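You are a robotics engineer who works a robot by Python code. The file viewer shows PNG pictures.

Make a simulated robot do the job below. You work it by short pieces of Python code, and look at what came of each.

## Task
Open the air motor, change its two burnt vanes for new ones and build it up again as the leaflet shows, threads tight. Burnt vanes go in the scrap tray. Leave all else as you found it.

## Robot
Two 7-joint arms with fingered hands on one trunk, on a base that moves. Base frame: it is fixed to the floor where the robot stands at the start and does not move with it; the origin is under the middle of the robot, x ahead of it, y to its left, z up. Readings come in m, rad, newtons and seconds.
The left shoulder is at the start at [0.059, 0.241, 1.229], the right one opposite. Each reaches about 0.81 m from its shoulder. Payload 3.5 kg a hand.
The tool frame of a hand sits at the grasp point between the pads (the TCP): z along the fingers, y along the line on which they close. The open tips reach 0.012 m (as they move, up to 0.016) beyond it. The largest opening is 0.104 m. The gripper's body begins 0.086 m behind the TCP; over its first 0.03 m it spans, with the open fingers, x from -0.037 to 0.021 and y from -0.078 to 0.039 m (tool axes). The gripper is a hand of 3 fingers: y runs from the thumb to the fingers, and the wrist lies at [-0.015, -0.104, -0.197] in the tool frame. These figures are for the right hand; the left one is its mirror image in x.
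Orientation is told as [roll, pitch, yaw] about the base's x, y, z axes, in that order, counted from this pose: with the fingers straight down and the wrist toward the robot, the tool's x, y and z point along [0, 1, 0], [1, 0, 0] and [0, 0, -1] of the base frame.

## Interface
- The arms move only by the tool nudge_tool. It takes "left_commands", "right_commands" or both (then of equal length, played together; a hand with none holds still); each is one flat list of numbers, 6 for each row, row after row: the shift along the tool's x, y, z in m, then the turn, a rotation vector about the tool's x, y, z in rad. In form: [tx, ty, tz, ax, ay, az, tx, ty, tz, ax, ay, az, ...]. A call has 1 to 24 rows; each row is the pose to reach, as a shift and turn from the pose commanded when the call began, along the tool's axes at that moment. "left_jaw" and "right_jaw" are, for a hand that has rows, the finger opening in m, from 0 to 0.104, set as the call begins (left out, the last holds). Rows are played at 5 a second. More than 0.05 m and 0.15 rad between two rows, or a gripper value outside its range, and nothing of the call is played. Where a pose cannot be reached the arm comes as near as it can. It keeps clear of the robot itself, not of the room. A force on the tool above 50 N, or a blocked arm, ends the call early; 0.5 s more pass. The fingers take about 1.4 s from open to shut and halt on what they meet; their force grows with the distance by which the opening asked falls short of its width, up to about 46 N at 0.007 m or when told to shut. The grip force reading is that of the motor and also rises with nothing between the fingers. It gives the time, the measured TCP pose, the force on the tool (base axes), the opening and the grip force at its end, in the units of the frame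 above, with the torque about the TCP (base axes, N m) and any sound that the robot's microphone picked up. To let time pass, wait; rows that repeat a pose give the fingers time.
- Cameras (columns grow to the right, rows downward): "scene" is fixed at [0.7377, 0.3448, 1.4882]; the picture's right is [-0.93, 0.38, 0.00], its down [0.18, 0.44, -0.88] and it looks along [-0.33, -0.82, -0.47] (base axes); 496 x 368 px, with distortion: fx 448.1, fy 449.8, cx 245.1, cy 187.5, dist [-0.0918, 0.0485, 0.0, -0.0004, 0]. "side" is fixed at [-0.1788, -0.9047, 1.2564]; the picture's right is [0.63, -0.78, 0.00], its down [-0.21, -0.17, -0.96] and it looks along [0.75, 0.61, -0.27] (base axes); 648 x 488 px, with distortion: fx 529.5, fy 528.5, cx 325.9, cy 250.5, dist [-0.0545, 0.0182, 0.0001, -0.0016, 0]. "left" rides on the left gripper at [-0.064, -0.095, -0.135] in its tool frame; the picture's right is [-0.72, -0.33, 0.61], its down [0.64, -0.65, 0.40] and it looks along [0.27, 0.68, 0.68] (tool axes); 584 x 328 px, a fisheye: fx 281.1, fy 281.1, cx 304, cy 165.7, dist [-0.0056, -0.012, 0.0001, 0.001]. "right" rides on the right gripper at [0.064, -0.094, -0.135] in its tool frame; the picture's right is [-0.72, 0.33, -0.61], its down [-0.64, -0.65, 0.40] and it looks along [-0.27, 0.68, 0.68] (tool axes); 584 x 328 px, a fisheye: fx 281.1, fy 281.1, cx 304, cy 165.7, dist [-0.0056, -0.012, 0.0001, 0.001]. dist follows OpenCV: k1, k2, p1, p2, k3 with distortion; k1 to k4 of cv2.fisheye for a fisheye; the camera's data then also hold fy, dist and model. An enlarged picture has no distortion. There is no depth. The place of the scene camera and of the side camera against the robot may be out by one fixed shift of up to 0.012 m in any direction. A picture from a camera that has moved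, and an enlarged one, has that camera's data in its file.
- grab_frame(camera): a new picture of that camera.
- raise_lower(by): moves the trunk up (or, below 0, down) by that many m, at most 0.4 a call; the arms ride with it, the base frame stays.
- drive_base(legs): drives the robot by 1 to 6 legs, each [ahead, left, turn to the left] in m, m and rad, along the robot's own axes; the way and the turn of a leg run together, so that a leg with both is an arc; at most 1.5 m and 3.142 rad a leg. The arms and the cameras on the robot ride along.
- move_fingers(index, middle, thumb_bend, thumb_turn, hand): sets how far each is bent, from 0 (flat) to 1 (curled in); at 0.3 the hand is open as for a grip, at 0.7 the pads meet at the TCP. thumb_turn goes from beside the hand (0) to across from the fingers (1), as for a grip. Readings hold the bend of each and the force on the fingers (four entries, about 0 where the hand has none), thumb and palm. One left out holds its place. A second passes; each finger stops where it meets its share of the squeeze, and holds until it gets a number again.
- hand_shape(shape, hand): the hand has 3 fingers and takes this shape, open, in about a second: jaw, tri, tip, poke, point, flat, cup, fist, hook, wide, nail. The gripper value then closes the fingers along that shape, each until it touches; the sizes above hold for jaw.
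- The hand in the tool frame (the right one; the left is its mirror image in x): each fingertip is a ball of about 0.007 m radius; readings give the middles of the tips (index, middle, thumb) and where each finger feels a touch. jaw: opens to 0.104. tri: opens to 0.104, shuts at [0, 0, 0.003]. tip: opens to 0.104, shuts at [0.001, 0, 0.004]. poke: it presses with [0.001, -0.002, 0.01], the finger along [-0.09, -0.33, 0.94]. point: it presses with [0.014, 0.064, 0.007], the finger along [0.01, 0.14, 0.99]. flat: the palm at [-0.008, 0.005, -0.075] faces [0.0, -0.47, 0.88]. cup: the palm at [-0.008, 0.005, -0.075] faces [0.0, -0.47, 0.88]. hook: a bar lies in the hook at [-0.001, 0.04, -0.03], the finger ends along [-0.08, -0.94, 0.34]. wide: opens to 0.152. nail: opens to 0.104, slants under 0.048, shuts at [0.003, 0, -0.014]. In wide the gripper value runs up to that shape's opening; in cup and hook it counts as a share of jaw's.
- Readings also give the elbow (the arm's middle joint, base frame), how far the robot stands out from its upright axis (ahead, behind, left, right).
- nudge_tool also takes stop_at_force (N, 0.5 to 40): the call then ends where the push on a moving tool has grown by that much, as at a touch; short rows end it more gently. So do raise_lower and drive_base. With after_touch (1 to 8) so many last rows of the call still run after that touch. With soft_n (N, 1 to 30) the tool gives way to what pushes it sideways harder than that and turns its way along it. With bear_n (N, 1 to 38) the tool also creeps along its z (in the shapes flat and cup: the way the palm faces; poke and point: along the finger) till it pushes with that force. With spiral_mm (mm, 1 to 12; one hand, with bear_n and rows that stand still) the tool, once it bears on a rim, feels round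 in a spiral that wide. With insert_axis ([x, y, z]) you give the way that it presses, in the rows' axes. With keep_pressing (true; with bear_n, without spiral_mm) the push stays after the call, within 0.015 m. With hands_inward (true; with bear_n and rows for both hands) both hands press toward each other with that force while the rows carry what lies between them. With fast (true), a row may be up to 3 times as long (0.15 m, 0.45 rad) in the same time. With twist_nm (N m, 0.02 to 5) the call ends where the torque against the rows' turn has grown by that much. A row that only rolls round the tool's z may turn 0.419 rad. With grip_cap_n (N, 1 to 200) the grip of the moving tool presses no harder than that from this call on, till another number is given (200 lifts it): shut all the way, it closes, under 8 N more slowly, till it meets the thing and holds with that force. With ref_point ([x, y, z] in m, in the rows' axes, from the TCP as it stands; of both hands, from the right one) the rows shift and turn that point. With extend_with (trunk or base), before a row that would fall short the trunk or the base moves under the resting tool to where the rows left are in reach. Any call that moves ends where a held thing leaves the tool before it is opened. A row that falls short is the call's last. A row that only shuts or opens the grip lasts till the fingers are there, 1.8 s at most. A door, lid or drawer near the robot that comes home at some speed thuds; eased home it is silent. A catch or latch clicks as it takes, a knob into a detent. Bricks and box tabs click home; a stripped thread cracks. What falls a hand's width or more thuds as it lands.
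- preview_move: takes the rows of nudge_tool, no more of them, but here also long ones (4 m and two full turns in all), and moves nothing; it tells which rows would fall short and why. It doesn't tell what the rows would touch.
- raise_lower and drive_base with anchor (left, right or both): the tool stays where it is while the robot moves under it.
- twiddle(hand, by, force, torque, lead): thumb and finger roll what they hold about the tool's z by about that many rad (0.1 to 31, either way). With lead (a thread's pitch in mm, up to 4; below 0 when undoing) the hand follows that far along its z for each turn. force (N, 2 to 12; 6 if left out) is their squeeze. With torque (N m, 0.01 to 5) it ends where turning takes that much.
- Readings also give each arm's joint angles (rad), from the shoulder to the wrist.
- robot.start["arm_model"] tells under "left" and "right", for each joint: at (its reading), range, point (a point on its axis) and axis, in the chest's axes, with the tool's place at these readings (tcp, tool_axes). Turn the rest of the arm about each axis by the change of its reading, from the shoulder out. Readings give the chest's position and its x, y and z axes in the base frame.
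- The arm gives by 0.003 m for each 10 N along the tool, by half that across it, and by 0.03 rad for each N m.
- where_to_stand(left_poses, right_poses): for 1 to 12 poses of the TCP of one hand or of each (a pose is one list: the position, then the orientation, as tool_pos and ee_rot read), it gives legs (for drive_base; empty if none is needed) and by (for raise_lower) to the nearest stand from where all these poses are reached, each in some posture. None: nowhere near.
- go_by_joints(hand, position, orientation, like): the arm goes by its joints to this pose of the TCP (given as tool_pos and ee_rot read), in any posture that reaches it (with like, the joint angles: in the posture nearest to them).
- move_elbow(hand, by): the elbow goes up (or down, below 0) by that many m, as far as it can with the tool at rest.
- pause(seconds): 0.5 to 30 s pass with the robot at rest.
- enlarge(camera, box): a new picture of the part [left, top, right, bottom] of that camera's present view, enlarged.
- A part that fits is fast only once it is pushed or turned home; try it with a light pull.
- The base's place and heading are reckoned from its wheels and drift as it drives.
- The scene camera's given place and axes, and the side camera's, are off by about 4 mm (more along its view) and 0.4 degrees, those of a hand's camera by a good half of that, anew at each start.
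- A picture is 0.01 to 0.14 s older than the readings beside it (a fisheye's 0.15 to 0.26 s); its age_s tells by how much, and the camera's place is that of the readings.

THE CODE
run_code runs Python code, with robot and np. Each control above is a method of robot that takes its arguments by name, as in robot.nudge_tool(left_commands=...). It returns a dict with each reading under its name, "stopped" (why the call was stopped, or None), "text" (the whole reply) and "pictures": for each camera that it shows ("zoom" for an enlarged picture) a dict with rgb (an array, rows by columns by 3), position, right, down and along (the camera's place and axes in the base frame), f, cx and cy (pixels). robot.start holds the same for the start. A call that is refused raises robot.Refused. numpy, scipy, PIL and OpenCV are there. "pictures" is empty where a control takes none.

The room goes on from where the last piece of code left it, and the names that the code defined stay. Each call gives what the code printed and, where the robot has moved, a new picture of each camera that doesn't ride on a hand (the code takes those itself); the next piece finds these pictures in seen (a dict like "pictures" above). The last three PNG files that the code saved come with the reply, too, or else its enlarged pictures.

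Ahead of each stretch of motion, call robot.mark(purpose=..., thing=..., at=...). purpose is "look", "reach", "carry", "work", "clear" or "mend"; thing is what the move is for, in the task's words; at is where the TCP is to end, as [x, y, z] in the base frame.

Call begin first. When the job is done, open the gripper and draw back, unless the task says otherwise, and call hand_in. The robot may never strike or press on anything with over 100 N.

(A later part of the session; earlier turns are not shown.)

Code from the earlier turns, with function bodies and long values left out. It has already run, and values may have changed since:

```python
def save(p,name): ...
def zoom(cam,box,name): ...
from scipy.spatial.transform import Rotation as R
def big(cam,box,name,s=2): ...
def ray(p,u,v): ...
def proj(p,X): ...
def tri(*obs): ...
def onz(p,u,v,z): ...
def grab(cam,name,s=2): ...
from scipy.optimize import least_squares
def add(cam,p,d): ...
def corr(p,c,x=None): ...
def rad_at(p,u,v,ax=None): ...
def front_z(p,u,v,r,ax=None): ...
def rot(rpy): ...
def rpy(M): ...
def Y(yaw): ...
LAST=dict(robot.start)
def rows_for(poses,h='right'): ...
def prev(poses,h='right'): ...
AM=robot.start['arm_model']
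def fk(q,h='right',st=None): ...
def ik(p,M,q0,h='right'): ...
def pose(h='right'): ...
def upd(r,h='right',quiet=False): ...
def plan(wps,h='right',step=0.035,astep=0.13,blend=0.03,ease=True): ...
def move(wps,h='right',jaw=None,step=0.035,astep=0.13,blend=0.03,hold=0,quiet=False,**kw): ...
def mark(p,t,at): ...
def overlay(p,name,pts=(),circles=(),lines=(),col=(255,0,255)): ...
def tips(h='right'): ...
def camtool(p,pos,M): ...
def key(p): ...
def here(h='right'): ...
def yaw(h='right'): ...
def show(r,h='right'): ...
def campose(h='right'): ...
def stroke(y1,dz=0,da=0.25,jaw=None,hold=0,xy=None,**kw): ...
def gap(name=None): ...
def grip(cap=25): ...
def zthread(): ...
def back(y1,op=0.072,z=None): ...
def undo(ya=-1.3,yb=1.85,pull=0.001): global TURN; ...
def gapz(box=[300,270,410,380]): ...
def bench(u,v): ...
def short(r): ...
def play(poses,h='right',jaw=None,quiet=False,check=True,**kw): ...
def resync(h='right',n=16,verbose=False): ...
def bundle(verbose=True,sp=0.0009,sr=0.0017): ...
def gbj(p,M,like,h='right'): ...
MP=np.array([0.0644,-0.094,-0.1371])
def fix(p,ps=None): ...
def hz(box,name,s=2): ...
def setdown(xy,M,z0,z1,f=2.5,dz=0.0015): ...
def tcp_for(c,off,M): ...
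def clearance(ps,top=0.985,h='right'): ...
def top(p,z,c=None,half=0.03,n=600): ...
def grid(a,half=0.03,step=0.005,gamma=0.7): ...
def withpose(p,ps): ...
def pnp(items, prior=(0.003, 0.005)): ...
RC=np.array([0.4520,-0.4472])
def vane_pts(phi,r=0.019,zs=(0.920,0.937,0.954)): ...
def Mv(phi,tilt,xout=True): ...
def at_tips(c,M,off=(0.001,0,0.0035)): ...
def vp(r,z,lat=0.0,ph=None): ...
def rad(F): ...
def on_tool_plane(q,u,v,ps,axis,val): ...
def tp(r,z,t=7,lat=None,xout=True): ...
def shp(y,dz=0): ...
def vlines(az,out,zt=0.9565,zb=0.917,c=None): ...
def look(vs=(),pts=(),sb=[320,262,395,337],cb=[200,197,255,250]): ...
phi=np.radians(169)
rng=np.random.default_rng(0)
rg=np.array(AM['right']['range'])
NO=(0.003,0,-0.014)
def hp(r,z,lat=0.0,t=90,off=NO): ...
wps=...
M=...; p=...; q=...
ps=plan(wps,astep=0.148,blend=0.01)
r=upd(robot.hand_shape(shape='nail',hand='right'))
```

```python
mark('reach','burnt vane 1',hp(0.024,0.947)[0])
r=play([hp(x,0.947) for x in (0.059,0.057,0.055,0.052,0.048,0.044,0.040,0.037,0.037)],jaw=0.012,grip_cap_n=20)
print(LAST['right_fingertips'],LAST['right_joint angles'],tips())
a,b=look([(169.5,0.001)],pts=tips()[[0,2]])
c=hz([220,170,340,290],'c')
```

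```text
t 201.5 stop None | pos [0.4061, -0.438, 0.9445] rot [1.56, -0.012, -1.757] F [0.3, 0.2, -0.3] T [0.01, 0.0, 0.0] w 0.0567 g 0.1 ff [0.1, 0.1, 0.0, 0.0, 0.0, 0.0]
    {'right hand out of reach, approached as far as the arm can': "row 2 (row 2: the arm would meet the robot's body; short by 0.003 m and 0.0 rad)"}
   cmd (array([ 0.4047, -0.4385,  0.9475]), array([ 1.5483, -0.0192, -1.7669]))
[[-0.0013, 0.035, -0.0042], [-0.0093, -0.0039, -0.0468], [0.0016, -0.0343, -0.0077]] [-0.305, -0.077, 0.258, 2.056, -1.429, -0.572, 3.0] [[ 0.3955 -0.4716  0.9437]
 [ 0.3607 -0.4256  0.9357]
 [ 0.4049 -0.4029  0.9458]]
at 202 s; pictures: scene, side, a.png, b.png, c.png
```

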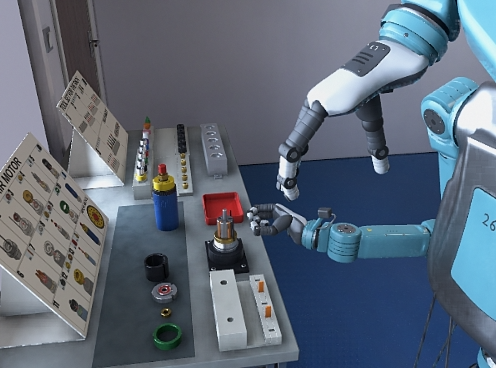

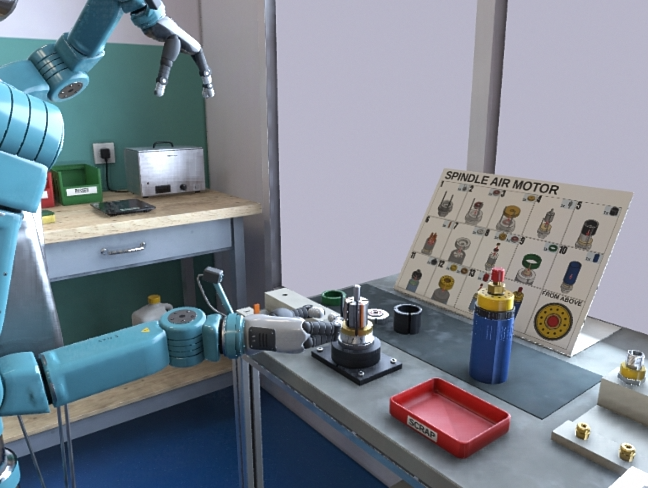

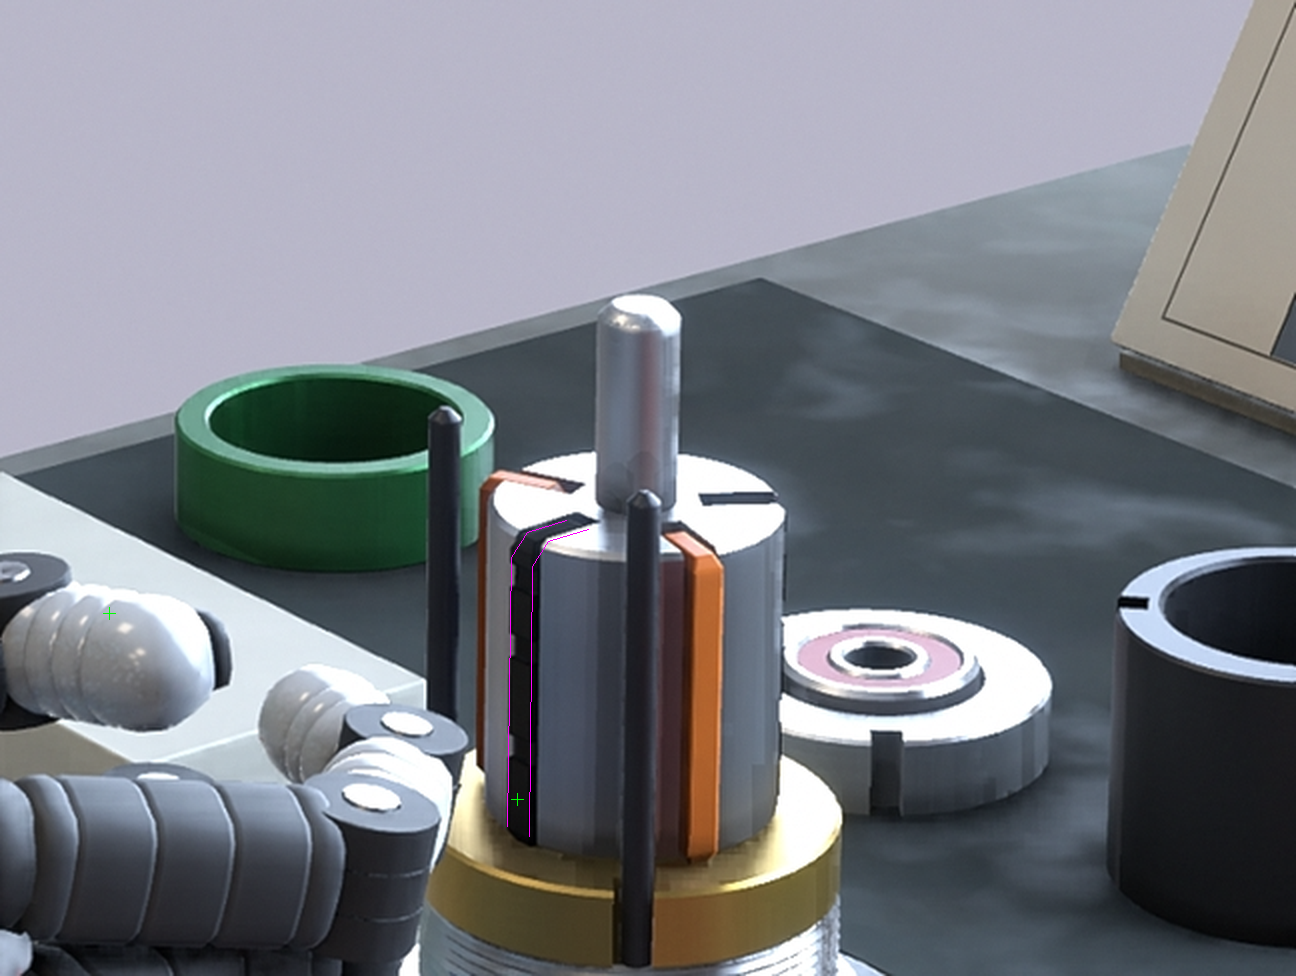

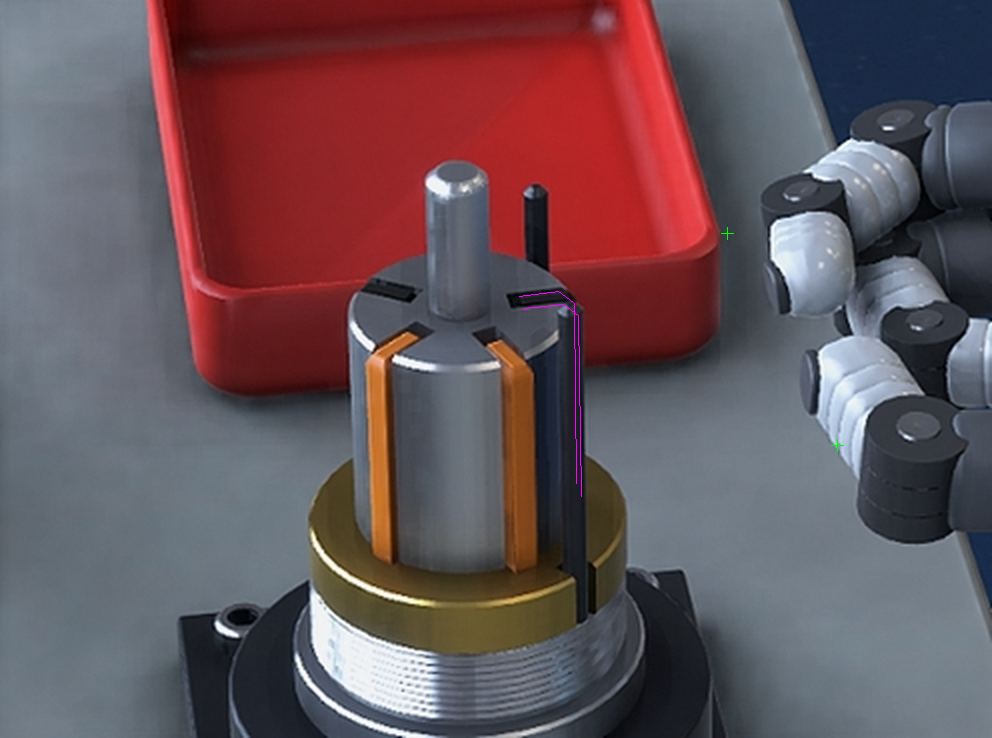

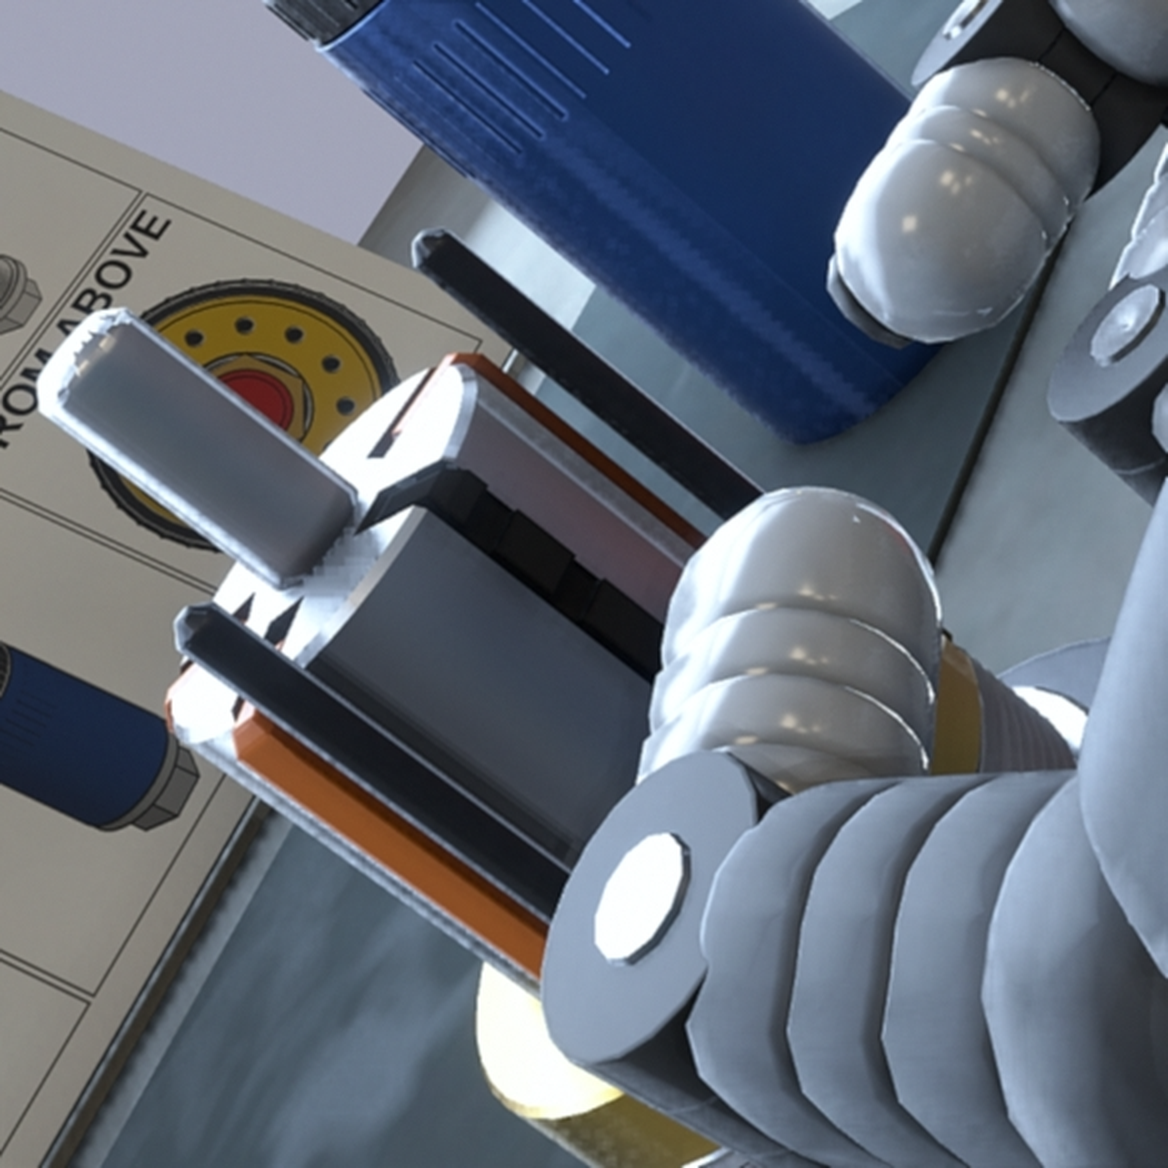

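```python
q0=np.array(LAST['right_joint angles'])
for tgt in (hp(0.06,0.949),hp(0.075,0.96)):
  for like in ([-0.18,0.58,-0.23,1.96,2.01,1.23,0.07],[-0.3,0.3,0.0,2.05,1.8,0.9,-0.05]):
    q1,e=ik(tgt[0],tgt[1],np.array(like)); print('q1',np.round(q1,2),round(e,3))
    for s in np.linspace(0,1,9):
        t,M,J=fk(q0+s*(q1-q0)); tipc=t+M@[0,0,-0.007]
        print('  ',round(s,2),np.round(tipc,3),'r',round(np.linalg.norm(tipc[:2]-RC),3),'cam',np.round(t+M@MP,3),'wrist',np.round(J[5],3))
```

```text
q1 [-0.32  0.57 -0.2   2.06  1.95  1.26  0.09] 0.0
   0.0 [ 0.401 -0.437  0.944] r 0.052 cam [ 0.291 -0.32   1.008] wrist [ 0.233 -0.299  0.929]
   0.12 [ 0.443 -0.37   0.929] r 0.077 cam [ 0.305 -0.3    1.007] wrist [ 0.238 -0.299  0.933]
   0.25 [ 0.459 -0.302  0.948] r 0.145 cam [ 0.3   -0.279  1.014] wrist [ 0.241 -0.298  0.935]
   0.38 [ 0.451 -0.257  0.989] r 0.19 cam [ 0.282 -0.267  1.024] wrist [ 0.244 -0.297  0.936]
   0.5 [ 0.433 -0.25   1.034] r 0.198 cam [ 0.261 -0.267  1.031] wrist [ 0.244 -0.297  0.937]
   0.62 [ 0.419 -0.279  1.064] r 0.172 cam [ 0.248 -0.275  1.034] wrist [ 0.243 -0.296  0.936]
   0.75 [ 0.414 -0.332  1.063] r 0.121 cam [ 0.249 -0.287  1.035] wrist [ 0.241 -0.296  0.935]
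   0.88 [ 0.412 -0.391  1.022] r 0.069 cam [ 0.265 -0.302  1.03 ] wrist [ 0.238 -0.297  0.933]
   1.0 [ 0.4   -0.437  0.946] r 0.053 cam [ 0.29 -0.32  1.01] wrist [ 0.233 -0.298  0.931]
q1 [-0.35  0.27  0.02  2.06  1.83  0.94 -0.02] 0.0
   0.0 [ 0.401 -0.437  0.944] r 0.052 cam [ 0.291 -0.32   1.008] wrist [ 0.233 -0.299  0.929]
   0.12 [ 0.434 -0.386  0.921] r 0.064 cam [ 0.304 -0.306  1.002] wrist [ 0.234 -0.299  0.93 ]
   0.25 [ 0.45  -0.332  0.929] r 0.115 cam [ 0.302 -0.288  1.005] wrist [ 0.235 -0.299  0.931]
   0.38 [ 0.452 -0.295  0.96 ] r 0.152 cam [ 0.288 -0.276  1.014] wrist [ 0.236 -0.299  0.932]
   0.5 [ 0.443 -0.286  0.999] r 0.161 cam [ 0.272 -0.273  1.022] wrist [ 0.236 -0.299  0.932]
   0.62 [ 0.431 -0.307  1.029] r 0.142 cam [ 0.26  -0.277  1.027] wrist [ 0.236 -0.299  0.932]
   0.75 [ 0.42  -0.35   1.035] r 0.102 cam [ 0.259 -0.287  1.029] wrist [ 0.235 -0.299  0.932]
   0.88 [ 0.411 -0.4    1.007] r 0.062 cam [ 0.27  -0.302  1.025] wrist [ 0.234 -0.298  0.932]
   1.0 [ 0.4   -0.437  0.946] r 0.053 cam [ 0.29 -0.32  1.01] wrist [ 0.233 -0.298  0.931]
q1 [-0.38  0.58 -0.18  2.13  1.95  1.28  0.08] 0.0
   0.0 [ 0.401 -0.437  0.944] r 0.052 cam [ 0.291 -0.32   1.008] wrist [ 0.233 -0.299  0.929]
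   0.12 [ 0.441 -0.371  0.931] r 0.077 cam [ 0.303 -0.3    1.008] wrist [ 0.236 -0.299  0.934]
   0.25 [ 0.454 -0.302  0.952] r 0.145 cam [ 0.296 -0.279  1.017] wrist [ 0.237 -0.299  0.937]
   0.38 [ 0.444 -0.257  0.995] r 0.19 cam [ 0.274 -0.267  1.028] wrist [ 0.237 -0.299  0.94 ]
   0.5 [ 0.423 -0.25   1.043] r 0.2 cam [ 0.251 -0.267  1.036] wrist [ 0.236 -0.297  0.942]
   0.62 [ 0.406 -0.279  1.074] r 0.175 cam [ 0.237 -0.275  1.041] wrist [ 0.234 -0.296  0.943]
   0.75 [ 0.4   -0.332  1.075] r 0.127 cam [ 0.236 -0.286  1.043] wrist [ 0.23  -0.295  0.943]
   0.88 [ 0.398 -0.39   1.034] r 0.079 cam [ 0.25 -0.3   1.04] wrist [ 0.225 -0.295  0.943]
   1.0 [ 0.385 -0.434  0.957] r 0.068 cam [ 0.275 -0.317  1.021] wrist [ 0.218 -0.295  0.942]
q1 [-0.41  0.27  0.03  2.13  1.84  0.95 -0.04] 0.0
   0.0 [ 0.401 -0.437  0.944] r 0.052 cam [ 0.291 -0.32   1.008] wrist [ 0.233 -0.299  0.929]
   0.12 [ 0.432 -0.386  0.922] r 0.065 cam [ 0.302 -0.306  1.004] wrist [ 0.232 -0.299  0.932]
   0.25 [ 0.446 -0.332  0.933] r 0.115 cam [ 0.297 -0.287  1.008] wrist [ 0.231 -0.299  0.934]
   0.38 [ 0.445 -0.294  0.966] r 0.153 cam [ 0.282 -0.275  1.018] wrist [ 0.23  -0.299  0.936]
   0.5 [ 0.434 -0.285  1.007] r 0.163 cam [ 0.263 -0.271  1.027] wrist [ 0.228 -0.299  0.937]
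   0.62 [ 0.42  -0.306  1.038] r 0.144 cam [ 0.25  -0.275  1.034] wrist [ 0.226 -0.298  0.939]
   0.75 [ 0.407 -0.349  1.046] r 0.108 cam [ 0.247 -0.285  1.037] wrist [ 0.224 -0.297  0.94 ]
   0.88 [ 0.397 -0.399  1.019] r 0.073 cam [ 0.257 -0.299  1.035] wrist [ 0.221 -0.296  0.941]
   1.0 [ 0.385 -0.434  0.957] r 0.068 cam [ 0.275 -0.317  1.021] wrist [ 0.218 -0.295  0.942]
at 202 s; pictures: none, as the robot has not moved
```

```python
def hp(r,z,lat=0.0,t=90,roll=0,off=NO,yw=0):
    M=R.from_rotvec([0,0,np.radians(yw)]).as_matrix()@Mv(phi,np.radians(t),False)@R.from_rotvec([0,0,np.radians(roll)]).as_matrix(); return (at_tips(vp(r,z,lat),M,off),M)
def ikfix(p,M,q0,j,val):
    def f(q):
        t,N,_=fk(q); U,_,V=np.linalg.svd(N@M.T)
        return np.concatenate([(t-p)*100,R.from_matrix(U@V).as_rotvec()*20,[10*(q[j]-val)]])
    s=least_squares(f,q0); return s.x,np.linalg.norm(s.fun)
for rr in (0.06,0.024):
  for t,roll,yw in ((90,0,0),(90,-8,0),(90,8,0),(85,0,0),(85,-8,0),(90,0,6),(90,0,-6)):
    p,M=hp(rr,0.947,0,t,roll,yw=yw); q,e=ikfix(p,M,q0,6,2.98); J=fk(q)[2]
    print(rr,t,roll,yw,np.round(q,2),round(e,3),np.round(J[3],3))
print(LAST['chest position'],LAST['trunk travel left (down, up)'])
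```

```text
0.06 90 0 0 [-0.24 -0.27  0.41  2.05 -1.51 -0.36  2.98] 0.0 [-0.016 -0.172  0.941]
0.06 90 -8 0 [-0.3  -0.09  0.28  2.03 -1.57 -0.55  3.02] 0.779 [-0.035 -0.221  0.939]
0.06 90 8 0 [-0.33  0.01  0.19  2.11 -1.21 -0.7   2.98] 0.0 [-0.043 -0.25   0.942]
0.06 85 0 0 [-0.36  0.31  0.01  2.11 -1.17 -1.    2.98] 0.0 [-0.045 -0.333  0.958]
0.06 85 -8 0 [-0.36  0.29  0.02  2.06 -1.32 -0.95  2.98] 0.0 [-0.047 -0.327  0.957]
0.06 90 0 6 [-0.31 -0.13  0.36  2.07 -1.39 -0.36  2.98] 0.0 [-0.04  -0.211  0.942]
0.06 90 0 -6 [-0.21 -0.28  0.36  2.04 -1.57 -0.51  2.99] 0.163 [-0.007 -0.168  0.94 ]
0.024 90 0 0 [-0.2  -0.    0.22  1.97 -1.38 -0.64  2.98] 0.0 [-0.005 -0.246  0.931]
0.024 90 -8 0 [-0.18 -0.07  0.28  1.93 -1.57 -0.54  3.  ] 0.462 [-0.    -0.228  0.93 ]
0.024 90 8 0 [-0.22  0.12  0.13  2.02 -1.16 -0.79  2.98] 0.0 [-0.01  -0.281  0.935]
0.024 85 0 0 [-0.23  0.4  -0.06  2.03 -1.1  -1.07  2.98] 0.0 [-0.007 -0.356  0.955]
0.024 85 -8 0 [-0.24  0.41 -0.07  1.98 -1.23 -1.05  2.98] 0.0 [-0.008 -0.359  0.956]
0.024 90 0 6 [-0.24  0.05  0.25  1.98 -1.3  -0.53  2.98] 0.0 [-0.018 -0.262  0.935]
0.024 90 0 -6 [-0.14 -0.07  0.22  1.94 -1.46 -0.72  2.98] 0.0 [ 0.011 -0.225  0.928]
[0.0391, -0.0001, 1.229] [-0.324, 0.43]
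at 202 s; pictures: none, as the robot has not moved
```

```python
T=85
r=move([hp(0.056,0.948,t=T),hp(0.036,0.947,t=T)],step=0.006,astep=0.04,hold=1)
print(LAST['right_fingertips'],LAST['right_joint angles'],tips())
a,b=look([(169.5,0.001)],pts=tips()[[0,2]],cb=[222,205,262,235])
c=hz([230,180,330,280],'c')
```

```text
t 204.1 stop None | pos [0.4341, -0.441, 0.9425] rot [1.499, 0.007, -1.758] F [-0.1, 0.9, 0.6] T [-0.02, -0.02, 0.01] w 0.0123 g 0.0 ff [0.0, 0.1, 0.0, 0.1, 0.0, 0.0]
[[0.0027, 0.0127, -0.0129], [-0.0093, -0.0039, -0.0468], [0.0032, -0.0144, -0.0153]] [-0.23, -0.01, 0.22, 2.035, -1.234, -0.658, 2.81] [[ 0.4193 -0.4511  0.946 ]
 [ 0.3883 -0.4283  0.9366]
 [ 0.422  -0.4241  0.9469]]
at 204 s; pictures: scene, side, a.png, b.png, c.png
```

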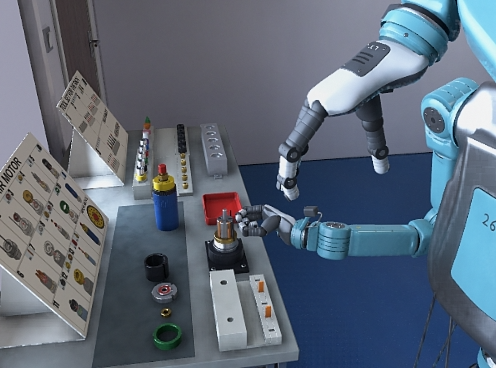

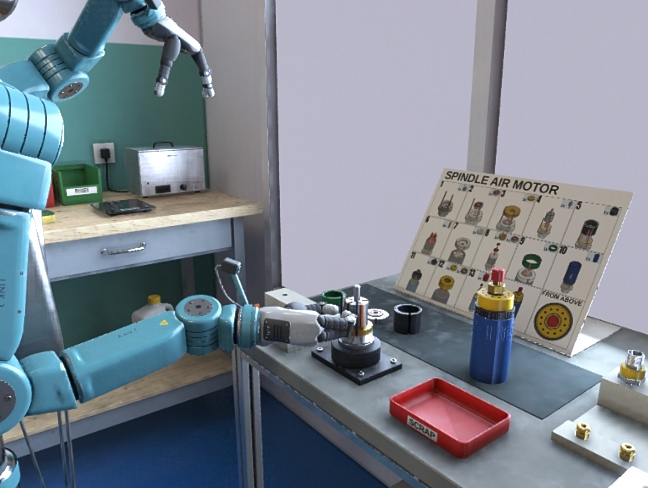

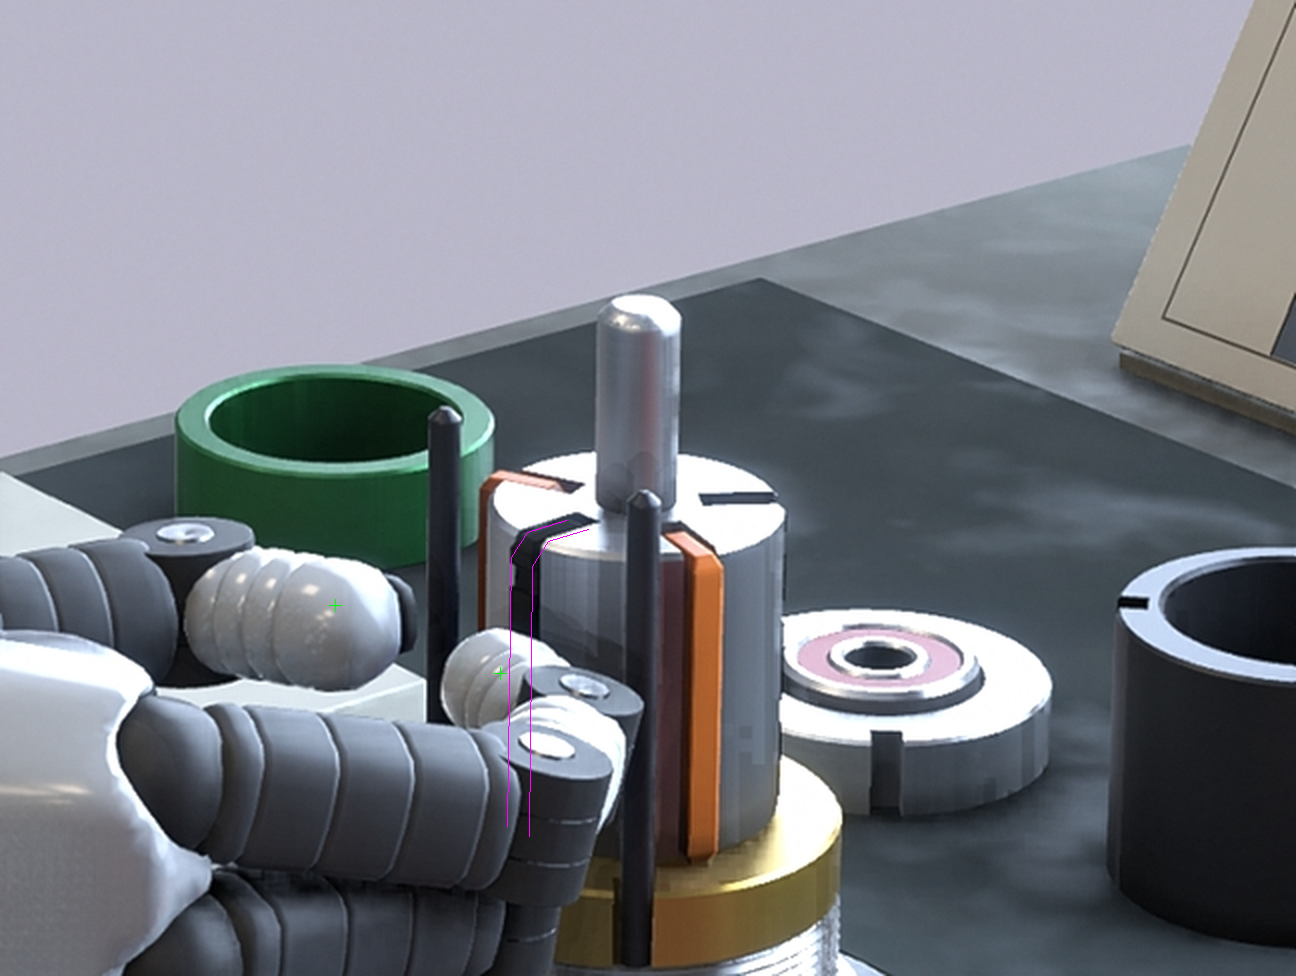

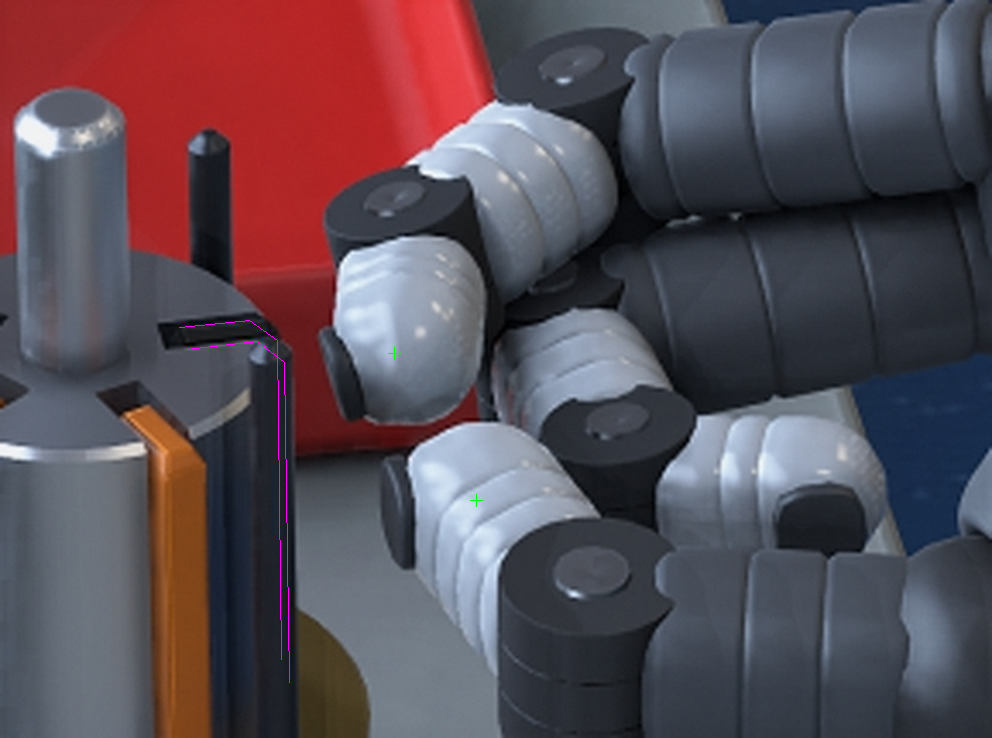

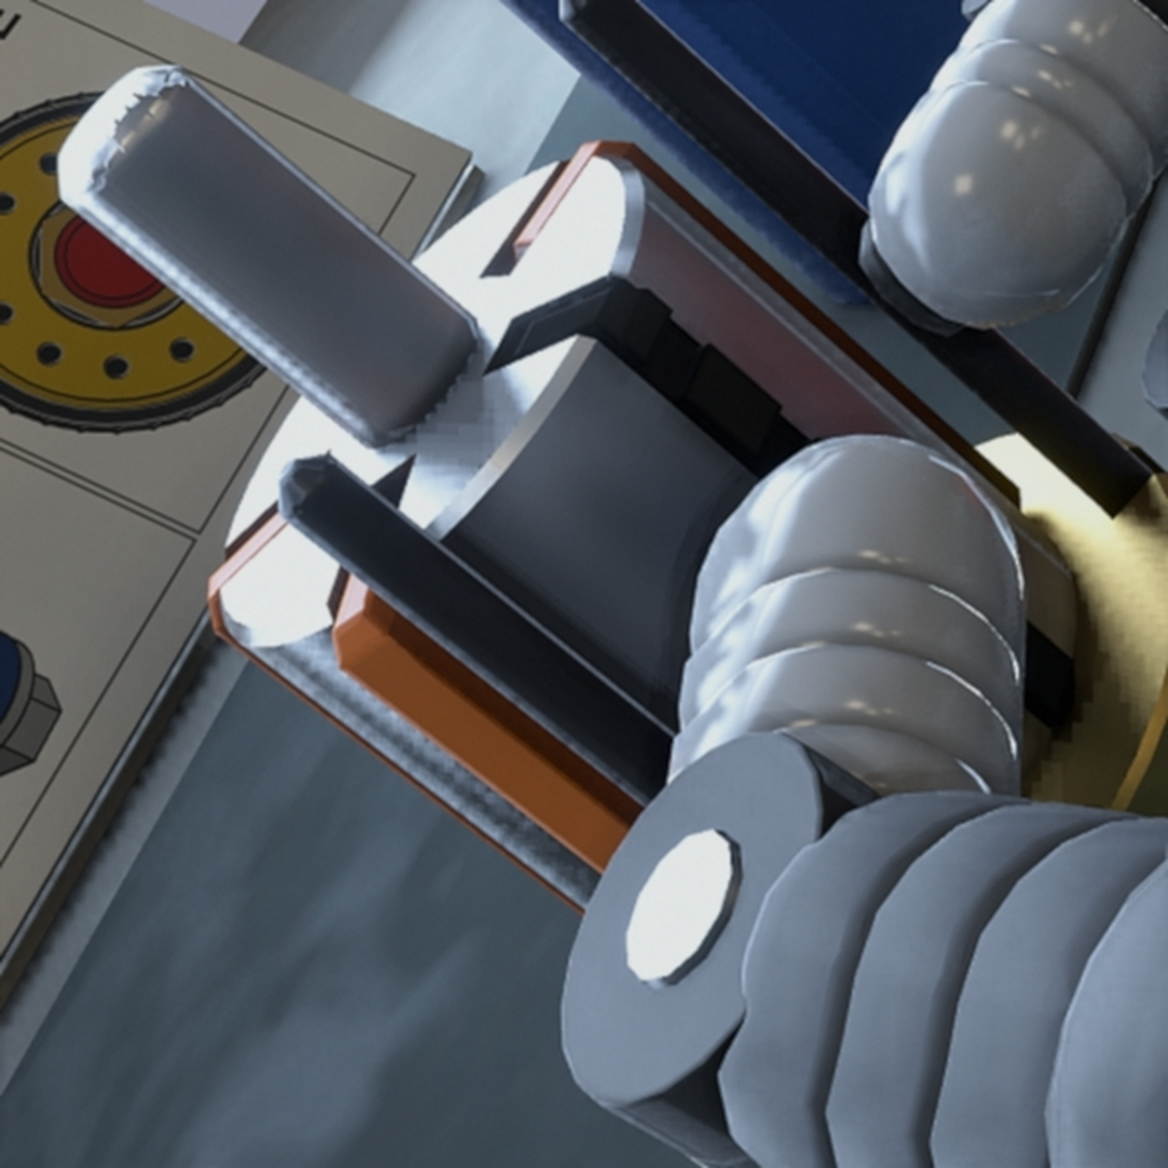

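```python
print(here()[0],rpy(here()[1])); print(resync(verbose=True)); print(pose()[0])
a=corr(big('side',[328,300,368,330],'a'),'side'); b=corr(big('scene',[228,210,252,234],'b'),'scene')
overlay(a,'a',pts=tips()[[0,2]]); overlay(b,'b',pts=tips()[[0,2]])
```

```text
[ 0.4301 -0.4429  0.9428] [ 1.4835  0.     -1.7628]
8 0.8947903583720057 [ 0.4328 -0.4419  0.9415 -0.      0.0011  0.0039  0.0002  0.0004  0.0001  0.0001 -0.0001  0.0001 -0.0004  0.0003  0.0004]
(array([ 0.4328, -0.4419,  0.9415]), array([ 1.4979,  0.0068, -1.7541]))
[ 0.4341 -0.441   0.9425]
at 204 s; pictures: scene, side, a.png, b.png
```

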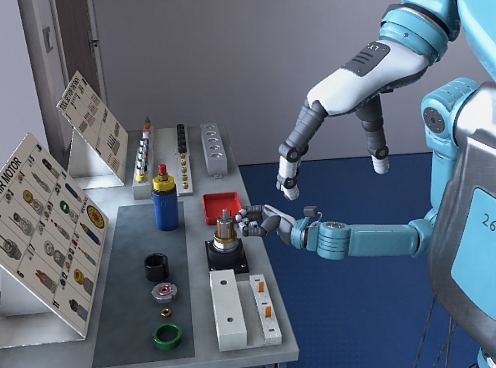

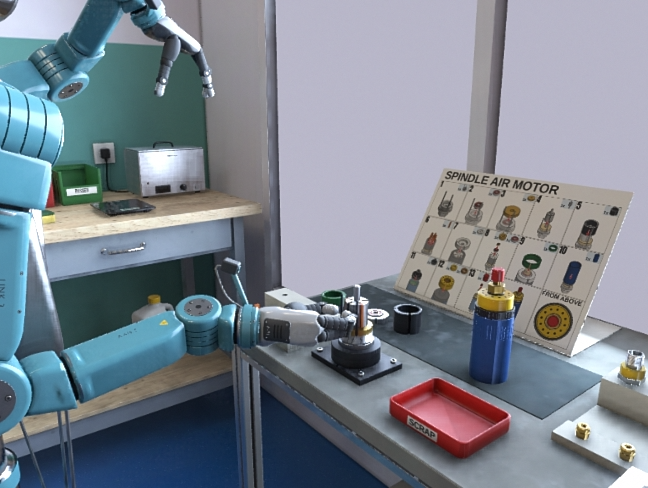

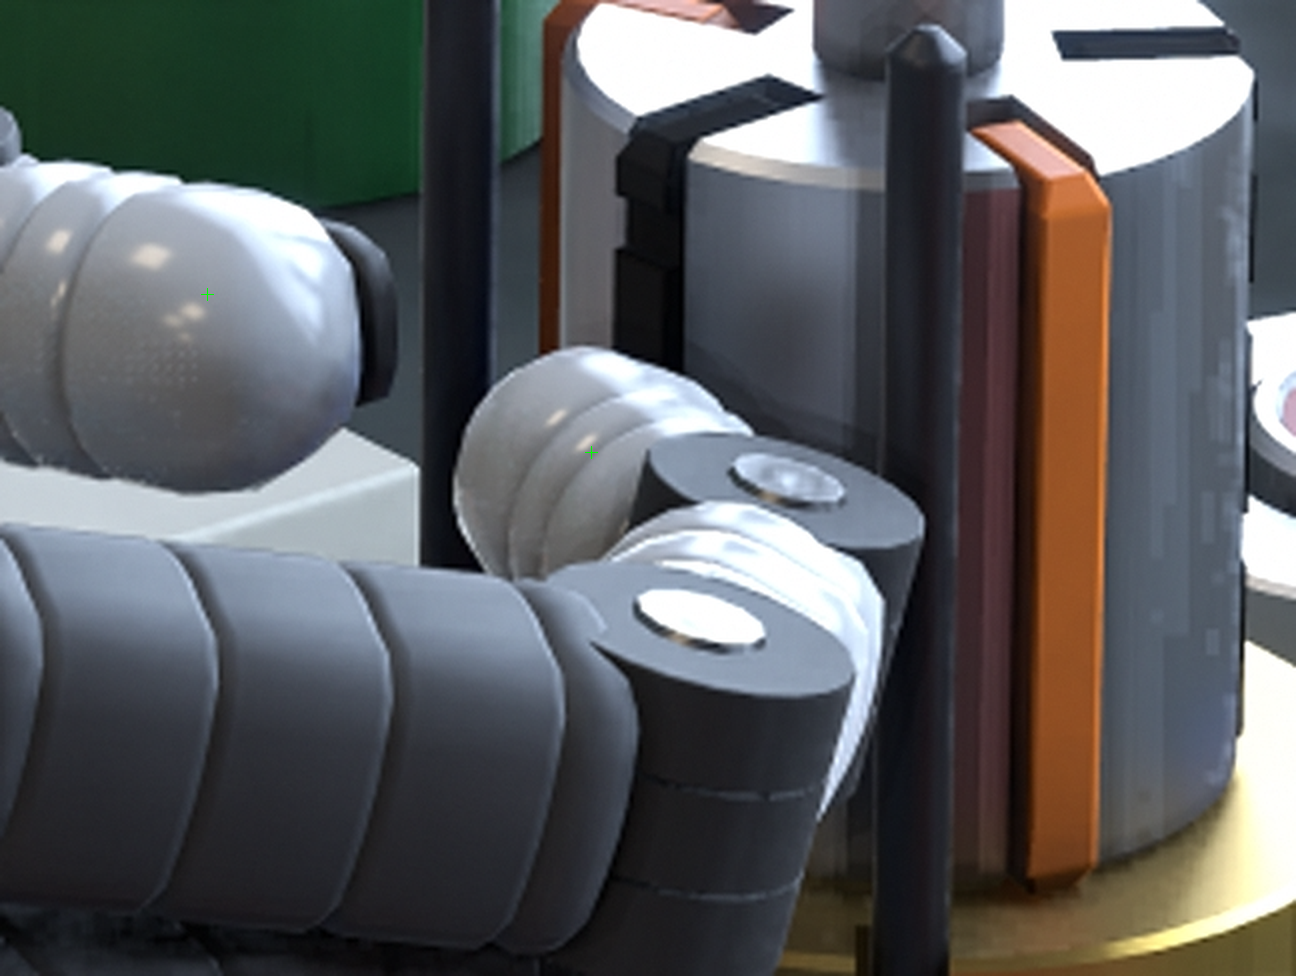

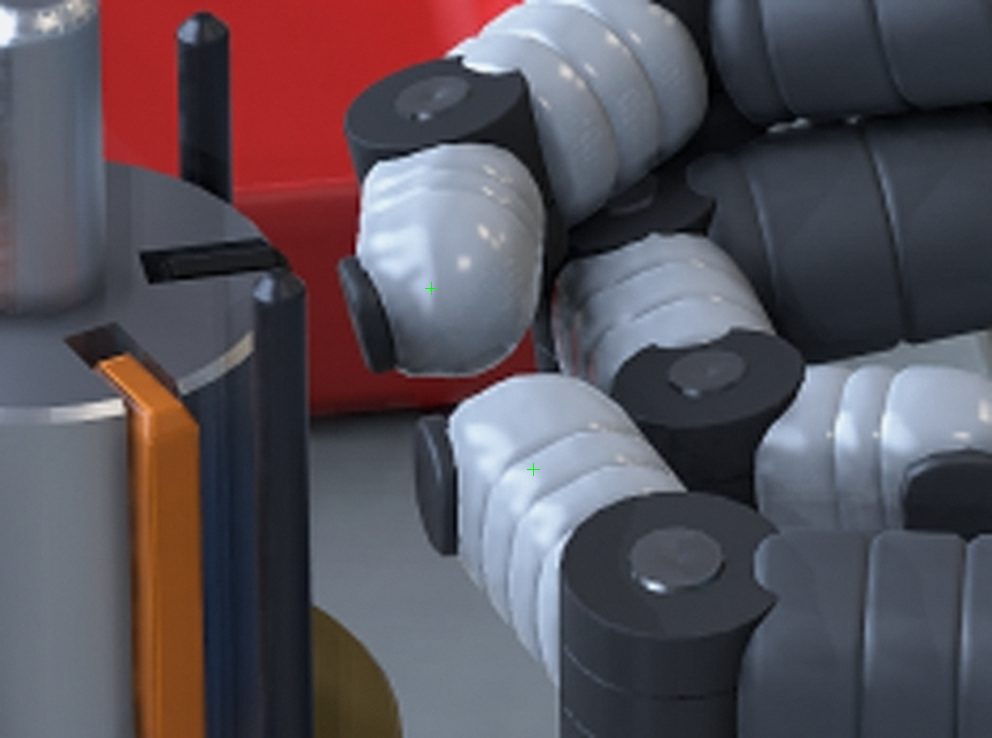

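```python
IO=(0.0019,0.0062,0.0051)
def ip(r,z,lat=0.0,t=15,roll=-20): return hp(r,z,lat,t,roll,off=IO)
wps=[hp(0.05,0.95,t=T),ip(0.05,0.956,0,45,-10),ip(0.05,0.955)]
ps=plan(wps,astep=0.14,blend=0.008); print(len(ps))
q=np.array(LAST['right_joint angles'])
for p,M in ps[::2]+[ps[-1],ip(0.022,0.947),ip(0.022,0.97),ip(0.012,0.97,0.0075,15,0),ip(0.012,1.0,0.0075,15,0)]:
    q,e=ik(p,M,q); J=fk(q)[2]; print(np.round(p,3),np.round(q,2),round(e,3),np.round(J[3],2),np.round(J[5],2))
print(prev(ps+[ip(0.022,0.947),ip(0.022,0.97),ip(0.012,0.97,0.0075,15,-10),ip(0.012,0.97,0.0075,15,0),ip(0.012,1.0,0.0075,15,0)])['text'])
```

```text
11
[ 0.416 -0.439  0.947] [-0.29 -0.    0.21  2.11 -1.19 -0.69  2.76] 0.0 [-0.03 -0.25  0.94] [ 0.24 -0.3   0.95]
[ 0.409 -0.437  0.95 ] [-0.31  0.15  0.15  2.28 -0.82 -0.98  2.31] 0.001 [-0.04 -0.29  0.94] [ 0.24 -0.3   1.  ]
[ 0.403 -0.433  0.955] [-0.24  0.25  0.14  2.39 -0.6  -1.3   1.96] 0.001 [-0.01 -0.32  0.94] [ 0.25 -0.3   1.05]
[ 0.399 -0.431  0.958] [-0.1   0.33  0.13  2.43 -0.45 -1.62  1.67] 0.001 [ 0.03 -0.34  0.94] [ 0.27 -0.31  1.09]
[ 0.399 -0.431  0.958] [ 0.07  0.42  0.12  2.38 -0.31 -1.88  1.44] 0.0 [ 0.08 -0.37  0.95] [ 0.29 -0.32  1.12]
[ 0.399 -0.432  0.959] [ 0.2   0.36  0.14  2.31 -0.33 -2.01  1.18] 0.001 [ 0.11 -0.35  0.95] [ 0.32 -0.32  1.14]
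[ 0.399 -0.432  0.959] [ 0.2   0.36  0.14  2.31 -0.33 -2.01  1.18] 0.0 [ 0.11 -0.35  0.95] [ 0.32 -0.32  1.14]
[ 0.426 -0.437  0.951] [ 0.26  0.36  0.11  2.2  -0.33 -1.95  1.2 ] 0.0 [ 0.13 -0.35  0.95] [ 0.35 -0.33  1.13]
[ 0.426 -0.437  0.974] [ 0.32  0.33  0.14  2.22 -0.37 -2.01  1.11] 0.0 [ 0.15 -0.34  0.96] [ 0.35 -0.33  1.15]
[ 0.437 -0.446  0.974] [ 0.52  0.07  0.26  2.05 -0.75 -2.01  1.09] 0.001 [ 0.2  -0.27  0.96] [ 0.39 -0.33  1.16]
[ 0.437 -0.446  1.004] [ 0.62  0.    0.32  2.07 -0.86 -2.01  0.94] 0.0 [ 0.23 -0.25  0.98] [ 0.39 -0.33  1.19]
every row is in reach
right fingertips at the last pose, as now bent (base frame): [[0.434, -0.458, 1.018], [0.417, -0.438, 1.047], [0.439, -0.432, 1.02]]
at 204 s; pictures: scene, side
```

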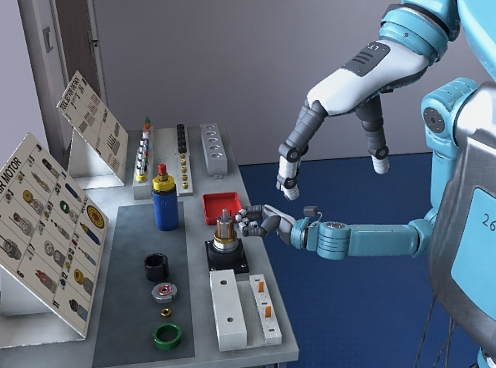

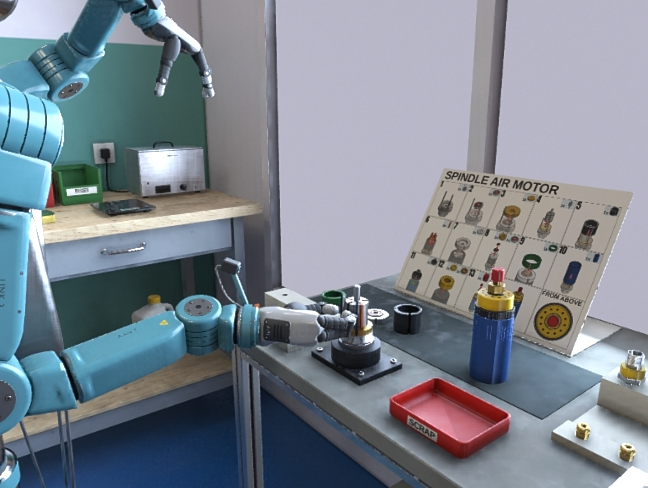

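```python
for pz in (ip(0.022,0.947),ip(0.012,0.975,0.0075,15,-5)):
    q=np.array([0.26,0.36,0.11,2.2,-0.33,-1.95,1.2])
    for v in np.arange(0.0,2.3,0.25):
        q,e=ikfix(pz[0],pz[1],q,1,v); J=fk(q)[2]; print(np.round(q,2),round(e,3),np.round(J[3],2))
    print()
```

```text
[ 0.34  0.    0.32  2.2  -0.61 -1.77  0.83] 0.0 [ 0.16 -0.25  0.94]
[ 0.28  0.25  0.18  2.2  -0.43 -1.91  1.08] 0.0 [ 0.14 -0.32  0.94]
[ 0.25  0.5   0.04  2.2  -0.21 -1.99  1.36] 0.0 [ 0.12 -0.39  0.97]
[ 0.26  0.75 -0.12  2.2   0.03 -2.01  1.65] 0.0 [ 0.12 -0.44  1.01]
[ 0.36  1.   -0.35  2.2   0.27 -1.97  1.95] 0.0 [ 0.13 -0.49  1.07]
[ 0.77  1.25 -0.91  2.2   0.52 -1.85  2.26] 0.0 [ 0.14 -0.52  1.15]
[ 1.35  1.35 -1.57  2.22  0.63 -1.69  2.41] 1.673 [ 0.15 -0.53  1.2 ]
[ 1.35  1.41 -1.57  2.25  0.63 -1.63  2.4 ] 3.863 [ 0.13 -0.53  1.2 ]
[ 1.34  1.47 -1.57  2.27  0.62 -1.56  2.39] 6.049 [ 0.11 -0.54  1.21]
[ 1.34  1.53 -1.57  2.3   0.61 -1.49  2.37] 8.233 [ 0.1  -0.54  1.21]

[ 0.53  0.    0.32  2.09 -0.78 -1.92  0.95] 0.0 [ 0.21 -0.25  0.96]
[ 0.47  0.25  0.16  2.09 -0.54 -2.09  1.19] 0.0 [ 0.19 -0.32  0.96]
[ 0.44  0.5  -0.    2.09 -0.24 -2.2   1.48] 0.0 [ 0.17 -0.39  0.99]
[ 0.47  0.75 -0.19  2.09  0.09 -2.22  1.82] 0.0 [ 0.17 -0.44  1.03]
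[ 0.61  1.   -0.46  2.09  0.43 -2.14  2.15] 0.0 [ 0.16 -0.49  1.09]
[ 1.39  1.25 -1.45  2.09  0.82 -1.89  2.54] 0.0 [ 0.18 -0.52  1.19]
[ 1.49  1.31 -1.57  2.12  0.84 -1.81  2.55] 2.197 [ 0.16 -0.52  1.21]
[ 1.49  1.36 -1.57  2.16  0.83 -1.76  2.53] 4.404 [ 0.15 -0.53  1.21]
[ 1.49  1.42 -1.57  2.19  0.82 -1.7   2.52] 6.606 [ 0.13 -0.53  1.21]
[ 1.48  1.48 -1.57  2.23  0.81 -1.64  2.5 ] 8.801 [ 0.11 -0.54  1.22]
at 204 s; pictures: none, as the robot has not moved
```

```python
TO=(0.0011,-0.0069,0.0034)
def thp(r,z,lat=0.0,t=15):
    M=Mv(phi,np.radians(t),True); return (at_tips(vp(r,z,lat),M,TO),M)
mark('mend','burnt vane 1 (slide it up with the thumb pad)',thp(0.024,0.949)[0])
Mmid=Mv(phi,np.radians(35))@R.from_rotvec([0,0,np.pi/2]).as_matrix()
wps=[hp(0.052,0.951,t=78,roll=-6),(vp(0.052,0.966),Mmid),thp(0.048,0.957)]
ps=plan(wps,astep=0.148,blend=0.008); print(len(ps))
r=play(ps) if len(ps)<=24 else (play(ps[:12]),play(ps[12:]))[1]
print(LAST['right_joint angles'],LAST['right_elbow'])
```

```text
24
t 209.6 stop None | pos [0.407, -0.4317, 0.9599] rot [-0.26, -0.006, 1.382] F [0.2, 0.6, 0.3] T [0.01, 0.0, -0.02] w 0.0123 g 0.0 ff [0.0, 0.0, 0.0, 0.0, 0.0, 0.1]
[-0.712, 1.538, 0.595, 1.744, 2.154, -0.983, -1.578] [0.0811, -0.5398, 1.2181]
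at 210 s; pictures: scene, side
```

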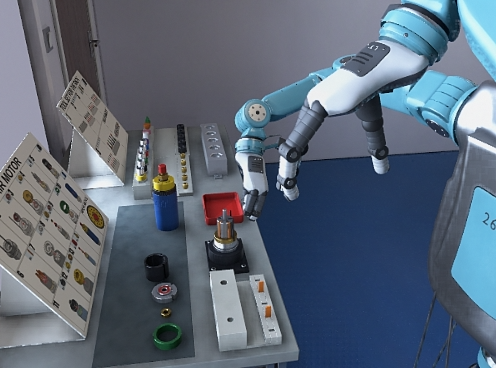

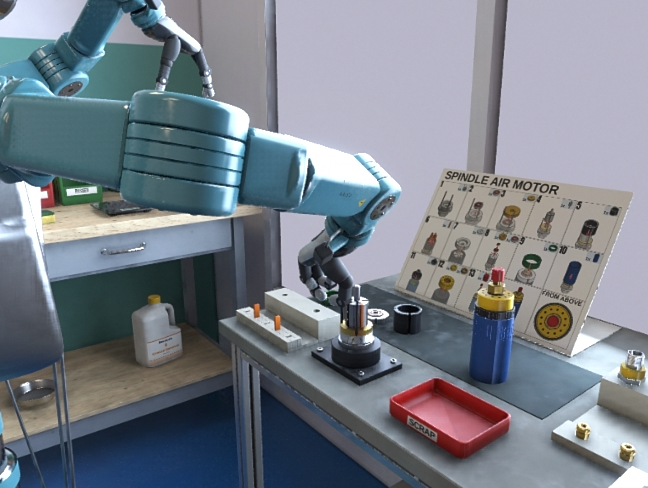

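```python
r=upd(robot.hand_shape(shape='tip',hand='right'))
print(resync(verbose=True),pose()[0])
mark('reach','burnt vane 1',thp(0.024,0.949)[0])
zs=np.linspace(0.957,0.949,11)
rs=[0.048,0.0475,0.047,0.046,0.045,0.043,0.040,0.036,0.033,0.031,0.031]
r=play([thp(x,z,0.0005) for x,z in zip(rs,zs)],jaw=0.0,grip_cap_n=9)
print(LAST['right_fingertips'],tips())
a,b=look([(169.5,0.001)],pts=tips()[[0,2]])
c=hz([200,170,340,290],'c')
```

```text
t 210.5 stop None | pos [0.4068, -0.4318, 0.9597] rot [-0.26, -0.006, 1.381] F [0.3, 0.7, -1.4] T [0.05, 0.01, 0.02] w 0.0975 g 0.0 ff [0.0, 0.0, 0.0, 0.0, 0.1, 0.0]
15 0.8929063093329818 [ 0.4064 -0.4313  0.9603 -0.0036 -0.0013 -0.0013  0.0003  0.0012 -0.0004  0.0004 -0.0001 -0.0003 -0.001  -0.0007 -0.0002]
(array([ 0.4064, -0.4313,  0.9603]), array([-0.2619, -0.0027,  1.3797])) [ 0.4068 -0.4318  0.9597]
t 213.2 stop None | pos [0.4233, -0.4361, 0.9531] rot [-0.26, -0.006, 1.381] F [-0.5, 0.4, 0.1] T [0.02, -0.03, -0.01] w 0.0372 g 0.1 ff [0.0, 0.0, 0.0, 0.0, 0.0, 0.0]
[[-0.0001, 0.0191, 0.0038], [-0.0093, -0.0039, -0.0468], [-0.001, -0.0335, 0.0031]] [[ 0.428  -0.4175  0.9496]
 [ 0.4195 -0.4396  1.0007]
 [ 0.4187 -0.4693  0.9502]]
at 214 s; pictures: scene, side, a.png, b.png, c.png
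```

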